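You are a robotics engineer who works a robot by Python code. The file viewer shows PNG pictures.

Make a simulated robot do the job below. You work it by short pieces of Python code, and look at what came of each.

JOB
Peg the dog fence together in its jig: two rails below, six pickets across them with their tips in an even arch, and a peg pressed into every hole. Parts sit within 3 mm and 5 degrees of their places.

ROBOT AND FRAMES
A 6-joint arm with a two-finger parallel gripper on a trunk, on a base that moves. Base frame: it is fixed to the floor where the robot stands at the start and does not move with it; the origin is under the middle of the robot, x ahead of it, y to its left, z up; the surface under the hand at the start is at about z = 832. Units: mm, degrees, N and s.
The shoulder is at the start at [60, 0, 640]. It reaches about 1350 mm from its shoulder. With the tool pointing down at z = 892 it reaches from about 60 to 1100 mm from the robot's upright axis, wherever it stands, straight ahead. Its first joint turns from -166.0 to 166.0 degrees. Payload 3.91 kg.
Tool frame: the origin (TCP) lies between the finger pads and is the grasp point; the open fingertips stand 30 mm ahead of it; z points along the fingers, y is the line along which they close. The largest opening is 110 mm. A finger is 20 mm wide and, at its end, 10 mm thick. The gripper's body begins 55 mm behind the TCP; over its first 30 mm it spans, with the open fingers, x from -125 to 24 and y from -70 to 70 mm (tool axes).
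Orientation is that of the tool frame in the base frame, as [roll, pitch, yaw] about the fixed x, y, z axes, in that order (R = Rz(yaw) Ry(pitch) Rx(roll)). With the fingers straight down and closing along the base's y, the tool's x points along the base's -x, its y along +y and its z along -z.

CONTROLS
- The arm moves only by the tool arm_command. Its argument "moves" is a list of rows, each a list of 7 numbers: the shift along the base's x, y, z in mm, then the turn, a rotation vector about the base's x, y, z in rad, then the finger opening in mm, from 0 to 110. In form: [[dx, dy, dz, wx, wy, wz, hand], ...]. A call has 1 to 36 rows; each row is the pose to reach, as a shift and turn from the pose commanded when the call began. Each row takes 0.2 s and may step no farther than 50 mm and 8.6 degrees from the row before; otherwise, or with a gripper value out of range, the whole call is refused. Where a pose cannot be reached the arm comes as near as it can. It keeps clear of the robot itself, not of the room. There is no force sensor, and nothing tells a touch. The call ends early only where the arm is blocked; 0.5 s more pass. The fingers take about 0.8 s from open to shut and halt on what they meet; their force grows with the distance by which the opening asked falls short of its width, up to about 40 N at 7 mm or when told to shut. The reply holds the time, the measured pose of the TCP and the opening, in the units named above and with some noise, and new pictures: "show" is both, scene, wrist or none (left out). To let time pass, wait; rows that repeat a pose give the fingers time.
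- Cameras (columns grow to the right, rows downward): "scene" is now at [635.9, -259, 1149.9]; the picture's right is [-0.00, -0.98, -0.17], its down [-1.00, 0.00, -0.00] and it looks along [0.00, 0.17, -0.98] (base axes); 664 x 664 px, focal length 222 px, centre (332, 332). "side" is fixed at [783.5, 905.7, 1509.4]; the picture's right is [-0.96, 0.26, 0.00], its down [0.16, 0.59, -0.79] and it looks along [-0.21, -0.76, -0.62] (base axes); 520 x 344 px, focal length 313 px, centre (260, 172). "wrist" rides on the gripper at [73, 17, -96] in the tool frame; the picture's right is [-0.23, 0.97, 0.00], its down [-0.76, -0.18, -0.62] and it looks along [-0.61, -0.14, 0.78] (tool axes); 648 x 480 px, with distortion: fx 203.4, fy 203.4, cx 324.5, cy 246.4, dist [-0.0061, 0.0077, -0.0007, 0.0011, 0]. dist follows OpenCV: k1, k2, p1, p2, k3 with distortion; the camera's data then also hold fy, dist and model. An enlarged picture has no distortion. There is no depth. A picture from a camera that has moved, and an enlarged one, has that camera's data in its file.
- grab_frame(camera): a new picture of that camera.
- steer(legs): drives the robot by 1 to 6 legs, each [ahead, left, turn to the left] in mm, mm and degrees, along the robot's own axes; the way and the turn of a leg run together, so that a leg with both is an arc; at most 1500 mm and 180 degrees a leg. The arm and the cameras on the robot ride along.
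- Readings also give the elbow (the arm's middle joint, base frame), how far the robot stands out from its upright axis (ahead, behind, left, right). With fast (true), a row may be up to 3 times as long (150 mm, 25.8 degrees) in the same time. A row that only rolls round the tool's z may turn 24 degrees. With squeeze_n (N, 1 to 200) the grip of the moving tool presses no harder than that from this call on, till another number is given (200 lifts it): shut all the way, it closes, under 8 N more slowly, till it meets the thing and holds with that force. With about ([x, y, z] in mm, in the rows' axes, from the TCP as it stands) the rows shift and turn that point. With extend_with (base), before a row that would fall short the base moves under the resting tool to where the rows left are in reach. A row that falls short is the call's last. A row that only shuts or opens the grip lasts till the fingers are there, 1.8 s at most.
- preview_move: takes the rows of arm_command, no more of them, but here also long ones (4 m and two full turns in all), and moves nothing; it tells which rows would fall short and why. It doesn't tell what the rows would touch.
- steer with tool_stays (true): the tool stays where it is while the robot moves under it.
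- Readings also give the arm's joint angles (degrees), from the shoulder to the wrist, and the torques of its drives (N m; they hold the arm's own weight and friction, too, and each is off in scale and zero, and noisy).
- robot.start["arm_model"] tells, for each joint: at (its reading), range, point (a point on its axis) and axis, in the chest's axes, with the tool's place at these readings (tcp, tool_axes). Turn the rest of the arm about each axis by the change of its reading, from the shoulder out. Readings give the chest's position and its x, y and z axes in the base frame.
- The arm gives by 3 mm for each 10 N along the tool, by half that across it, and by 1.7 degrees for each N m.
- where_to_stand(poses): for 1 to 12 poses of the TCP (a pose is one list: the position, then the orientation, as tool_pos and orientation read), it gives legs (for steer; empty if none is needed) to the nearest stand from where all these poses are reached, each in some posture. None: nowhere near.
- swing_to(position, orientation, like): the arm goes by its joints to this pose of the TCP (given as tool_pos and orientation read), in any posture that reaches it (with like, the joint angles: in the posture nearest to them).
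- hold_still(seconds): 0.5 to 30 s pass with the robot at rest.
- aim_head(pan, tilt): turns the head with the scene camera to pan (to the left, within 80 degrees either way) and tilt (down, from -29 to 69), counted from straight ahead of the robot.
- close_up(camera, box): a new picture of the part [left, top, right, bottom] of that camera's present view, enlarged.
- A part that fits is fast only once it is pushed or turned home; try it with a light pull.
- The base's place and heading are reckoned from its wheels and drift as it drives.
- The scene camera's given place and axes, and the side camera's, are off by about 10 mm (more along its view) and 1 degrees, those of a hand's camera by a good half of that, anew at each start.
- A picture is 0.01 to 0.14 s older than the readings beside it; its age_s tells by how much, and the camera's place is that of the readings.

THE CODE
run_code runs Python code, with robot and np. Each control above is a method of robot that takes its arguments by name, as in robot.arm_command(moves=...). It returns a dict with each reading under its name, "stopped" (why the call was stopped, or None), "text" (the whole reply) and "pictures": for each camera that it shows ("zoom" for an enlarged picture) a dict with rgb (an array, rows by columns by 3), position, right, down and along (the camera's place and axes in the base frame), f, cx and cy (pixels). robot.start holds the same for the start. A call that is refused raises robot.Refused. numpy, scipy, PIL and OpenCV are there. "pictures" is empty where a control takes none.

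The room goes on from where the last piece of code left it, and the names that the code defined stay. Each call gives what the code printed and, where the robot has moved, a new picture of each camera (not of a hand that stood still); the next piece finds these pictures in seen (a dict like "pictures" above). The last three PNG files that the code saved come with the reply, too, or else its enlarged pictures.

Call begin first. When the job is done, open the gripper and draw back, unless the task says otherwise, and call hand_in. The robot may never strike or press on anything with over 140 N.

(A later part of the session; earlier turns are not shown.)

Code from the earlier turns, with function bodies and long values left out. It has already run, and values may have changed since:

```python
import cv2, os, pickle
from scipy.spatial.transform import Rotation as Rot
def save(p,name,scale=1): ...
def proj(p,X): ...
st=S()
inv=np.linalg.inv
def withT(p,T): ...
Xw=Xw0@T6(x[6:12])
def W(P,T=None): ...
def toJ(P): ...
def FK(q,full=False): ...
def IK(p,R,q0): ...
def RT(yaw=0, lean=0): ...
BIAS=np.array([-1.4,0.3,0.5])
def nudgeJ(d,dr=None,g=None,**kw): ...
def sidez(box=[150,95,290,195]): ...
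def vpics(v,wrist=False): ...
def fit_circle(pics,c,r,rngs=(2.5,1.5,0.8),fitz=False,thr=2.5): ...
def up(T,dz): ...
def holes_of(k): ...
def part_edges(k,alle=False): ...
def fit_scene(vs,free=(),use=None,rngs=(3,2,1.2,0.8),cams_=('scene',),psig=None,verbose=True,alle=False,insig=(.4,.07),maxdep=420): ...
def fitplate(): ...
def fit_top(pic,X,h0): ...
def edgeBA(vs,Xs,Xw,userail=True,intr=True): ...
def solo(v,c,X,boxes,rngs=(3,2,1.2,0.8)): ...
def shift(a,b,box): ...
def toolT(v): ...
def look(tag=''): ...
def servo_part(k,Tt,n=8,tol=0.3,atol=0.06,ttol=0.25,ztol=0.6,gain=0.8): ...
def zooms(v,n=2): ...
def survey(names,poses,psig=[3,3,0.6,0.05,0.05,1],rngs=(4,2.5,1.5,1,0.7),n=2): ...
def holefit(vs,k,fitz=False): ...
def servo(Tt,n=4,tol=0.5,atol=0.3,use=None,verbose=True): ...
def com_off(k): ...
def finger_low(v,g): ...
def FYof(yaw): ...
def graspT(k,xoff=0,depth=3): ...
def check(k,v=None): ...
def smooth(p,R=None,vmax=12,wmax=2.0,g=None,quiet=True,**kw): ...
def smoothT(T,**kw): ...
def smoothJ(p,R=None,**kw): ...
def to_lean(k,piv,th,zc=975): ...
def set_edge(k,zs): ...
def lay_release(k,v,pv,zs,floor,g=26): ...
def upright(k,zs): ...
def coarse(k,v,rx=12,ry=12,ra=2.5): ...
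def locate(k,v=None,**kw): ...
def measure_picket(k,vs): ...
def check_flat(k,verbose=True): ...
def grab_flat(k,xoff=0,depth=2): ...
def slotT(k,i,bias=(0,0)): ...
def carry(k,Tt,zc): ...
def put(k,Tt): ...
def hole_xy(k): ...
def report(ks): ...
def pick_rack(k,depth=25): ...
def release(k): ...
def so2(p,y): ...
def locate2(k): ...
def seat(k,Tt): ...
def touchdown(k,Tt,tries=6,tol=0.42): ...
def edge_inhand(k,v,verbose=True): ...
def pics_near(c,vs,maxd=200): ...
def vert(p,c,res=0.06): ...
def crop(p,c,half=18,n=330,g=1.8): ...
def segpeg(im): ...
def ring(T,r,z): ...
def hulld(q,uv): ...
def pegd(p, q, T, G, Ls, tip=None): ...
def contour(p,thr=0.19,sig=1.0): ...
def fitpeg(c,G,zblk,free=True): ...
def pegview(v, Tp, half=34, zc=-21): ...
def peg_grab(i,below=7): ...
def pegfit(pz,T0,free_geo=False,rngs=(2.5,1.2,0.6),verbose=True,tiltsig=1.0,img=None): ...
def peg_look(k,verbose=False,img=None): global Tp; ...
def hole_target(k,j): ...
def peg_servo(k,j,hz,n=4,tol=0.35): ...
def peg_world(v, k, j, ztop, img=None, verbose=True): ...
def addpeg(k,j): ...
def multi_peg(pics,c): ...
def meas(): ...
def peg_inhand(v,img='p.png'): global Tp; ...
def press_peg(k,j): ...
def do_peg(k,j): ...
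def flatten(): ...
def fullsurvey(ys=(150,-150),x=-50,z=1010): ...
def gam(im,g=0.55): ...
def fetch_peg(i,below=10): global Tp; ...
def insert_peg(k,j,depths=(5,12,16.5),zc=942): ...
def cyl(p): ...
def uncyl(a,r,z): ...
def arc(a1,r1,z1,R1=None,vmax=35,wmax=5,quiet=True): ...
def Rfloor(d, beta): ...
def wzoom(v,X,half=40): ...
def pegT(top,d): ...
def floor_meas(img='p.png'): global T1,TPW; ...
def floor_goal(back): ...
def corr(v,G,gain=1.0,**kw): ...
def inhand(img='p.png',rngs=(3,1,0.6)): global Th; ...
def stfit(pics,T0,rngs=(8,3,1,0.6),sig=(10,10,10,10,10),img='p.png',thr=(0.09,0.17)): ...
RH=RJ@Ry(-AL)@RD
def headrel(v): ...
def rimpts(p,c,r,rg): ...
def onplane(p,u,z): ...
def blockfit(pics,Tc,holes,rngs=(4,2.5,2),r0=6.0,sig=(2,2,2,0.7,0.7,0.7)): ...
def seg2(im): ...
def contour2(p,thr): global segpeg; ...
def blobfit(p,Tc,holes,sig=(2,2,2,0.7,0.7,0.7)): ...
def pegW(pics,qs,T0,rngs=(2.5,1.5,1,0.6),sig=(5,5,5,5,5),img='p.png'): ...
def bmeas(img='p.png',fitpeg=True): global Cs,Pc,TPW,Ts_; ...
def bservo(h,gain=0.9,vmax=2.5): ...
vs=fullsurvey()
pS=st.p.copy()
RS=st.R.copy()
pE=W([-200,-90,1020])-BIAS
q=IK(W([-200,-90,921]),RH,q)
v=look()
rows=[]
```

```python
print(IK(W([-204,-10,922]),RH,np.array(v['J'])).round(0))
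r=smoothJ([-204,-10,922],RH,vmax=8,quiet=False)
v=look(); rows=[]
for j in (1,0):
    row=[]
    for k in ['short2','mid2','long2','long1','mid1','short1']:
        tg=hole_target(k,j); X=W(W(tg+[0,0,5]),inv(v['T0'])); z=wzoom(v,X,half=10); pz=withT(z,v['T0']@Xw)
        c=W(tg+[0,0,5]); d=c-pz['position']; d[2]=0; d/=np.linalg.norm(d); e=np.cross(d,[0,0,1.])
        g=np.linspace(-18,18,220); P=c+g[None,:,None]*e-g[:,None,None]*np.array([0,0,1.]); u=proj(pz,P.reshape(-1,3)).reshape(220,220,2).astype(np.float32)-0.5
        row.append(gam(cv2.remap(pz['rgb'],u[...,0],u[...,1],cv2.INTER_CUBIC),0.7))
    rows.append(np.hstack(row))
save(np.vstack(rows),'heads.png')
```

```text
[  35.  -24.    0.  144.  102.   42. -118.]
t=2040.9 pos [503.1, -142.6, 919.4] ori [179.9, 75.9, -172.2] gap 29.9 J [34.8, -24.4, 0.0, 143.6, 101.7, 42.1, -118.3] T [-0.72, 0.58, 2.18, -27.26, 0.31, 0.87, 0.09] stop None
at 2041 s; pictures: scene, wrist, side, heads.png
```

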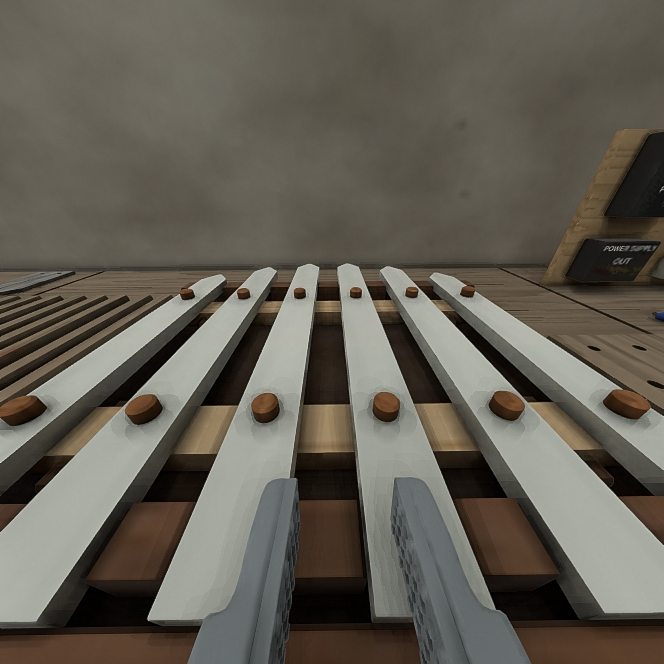

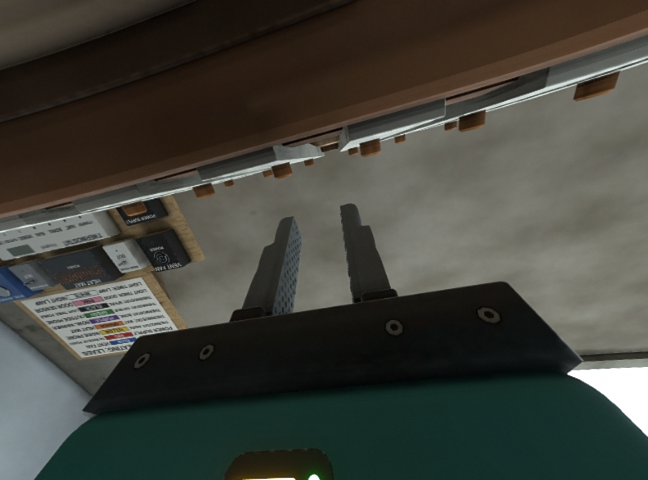

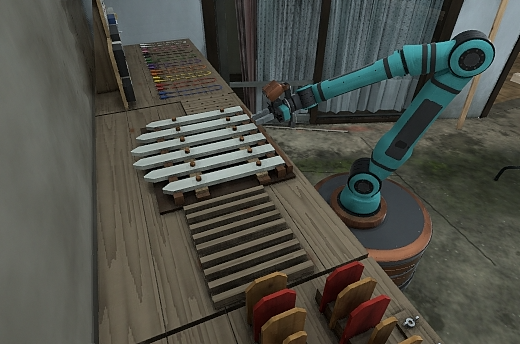

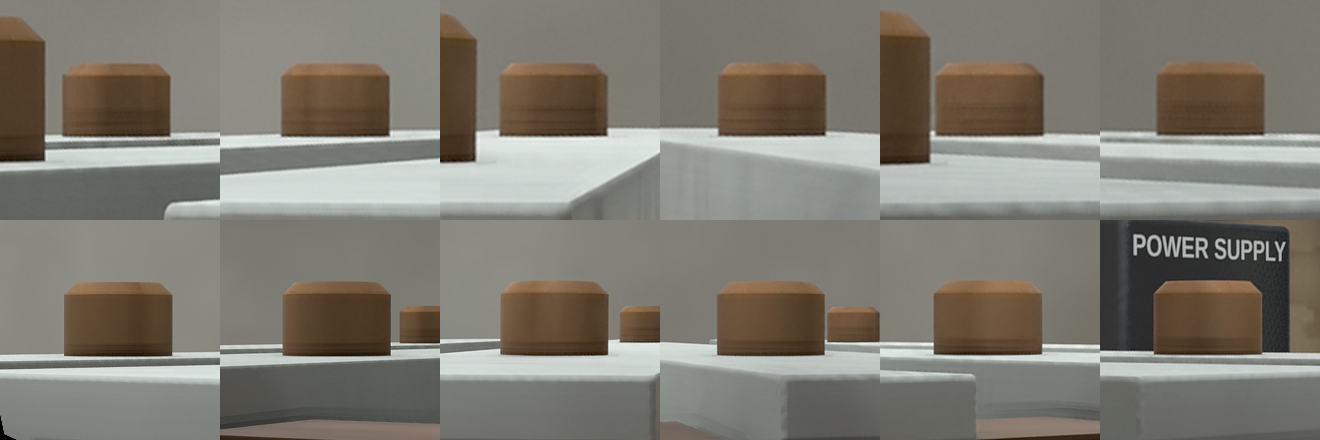

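```python
smoothJ([-204,-60,1050],RH,vmax=15)
smoothJ([-40,-10,1150],RT(0),vmax=20,wmax=5,g=80)
v=look(); save(gam(v['scene']['rgb'],0.85),'final.png',1.3)
r=smoothJ([-200,-10,1170],RT(0),vmax=20,quiet=False); robot.hold_still(seconds=2)
```

```text
t=2052.8 pos [506.3, -142.3, 1168.2] ori [-179.9, 0.3, -172.1] gap 79.3 J [17.8, -10.7, 0.0, 90.3, 0.0, 100.0, -25.5] T [-0.15, -17.67, 2.55, -26.68, -0.4, 0.21, 0.08] stop None
at 2055 s; pictures: scene, wrist, side, final.png
```

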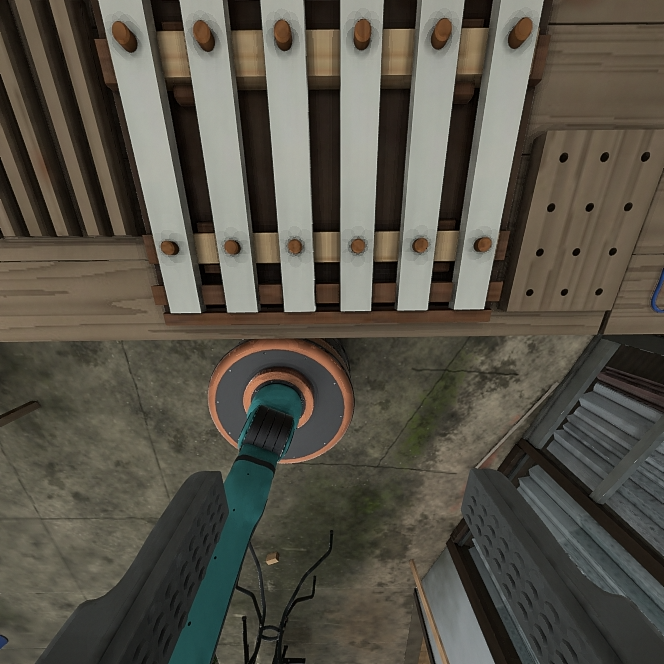

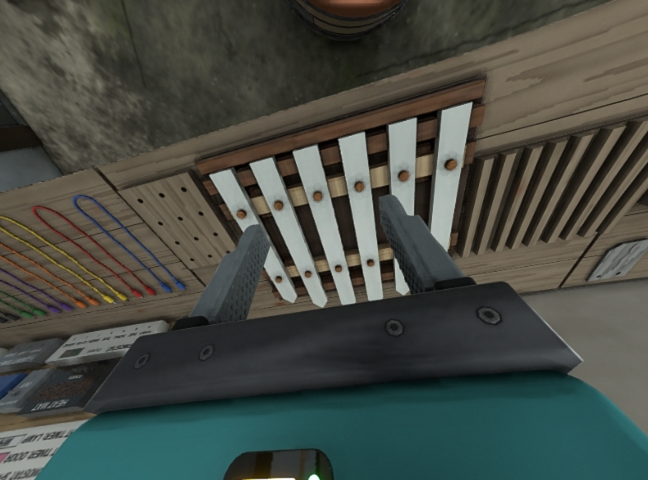

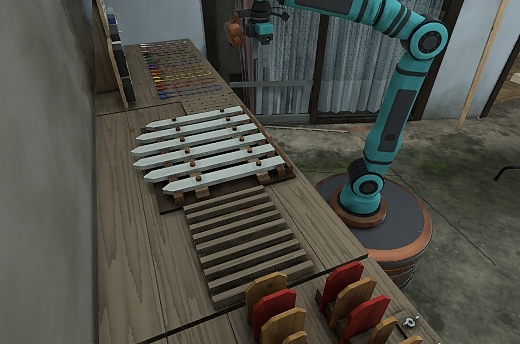

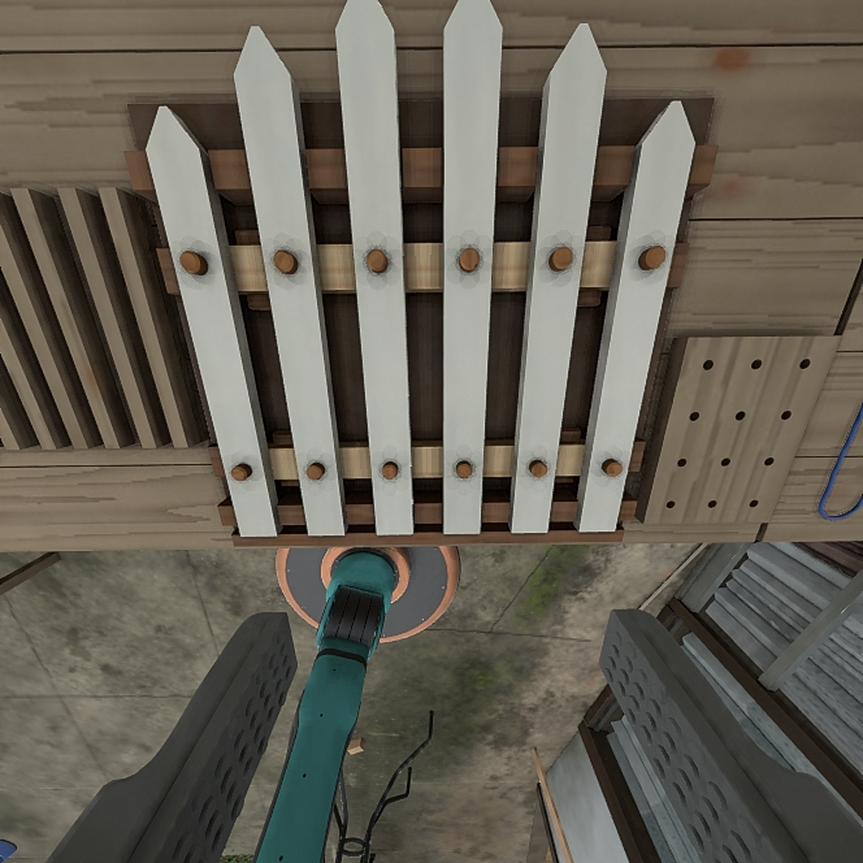

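Request:
hand_in()

```text
Handed in.
```

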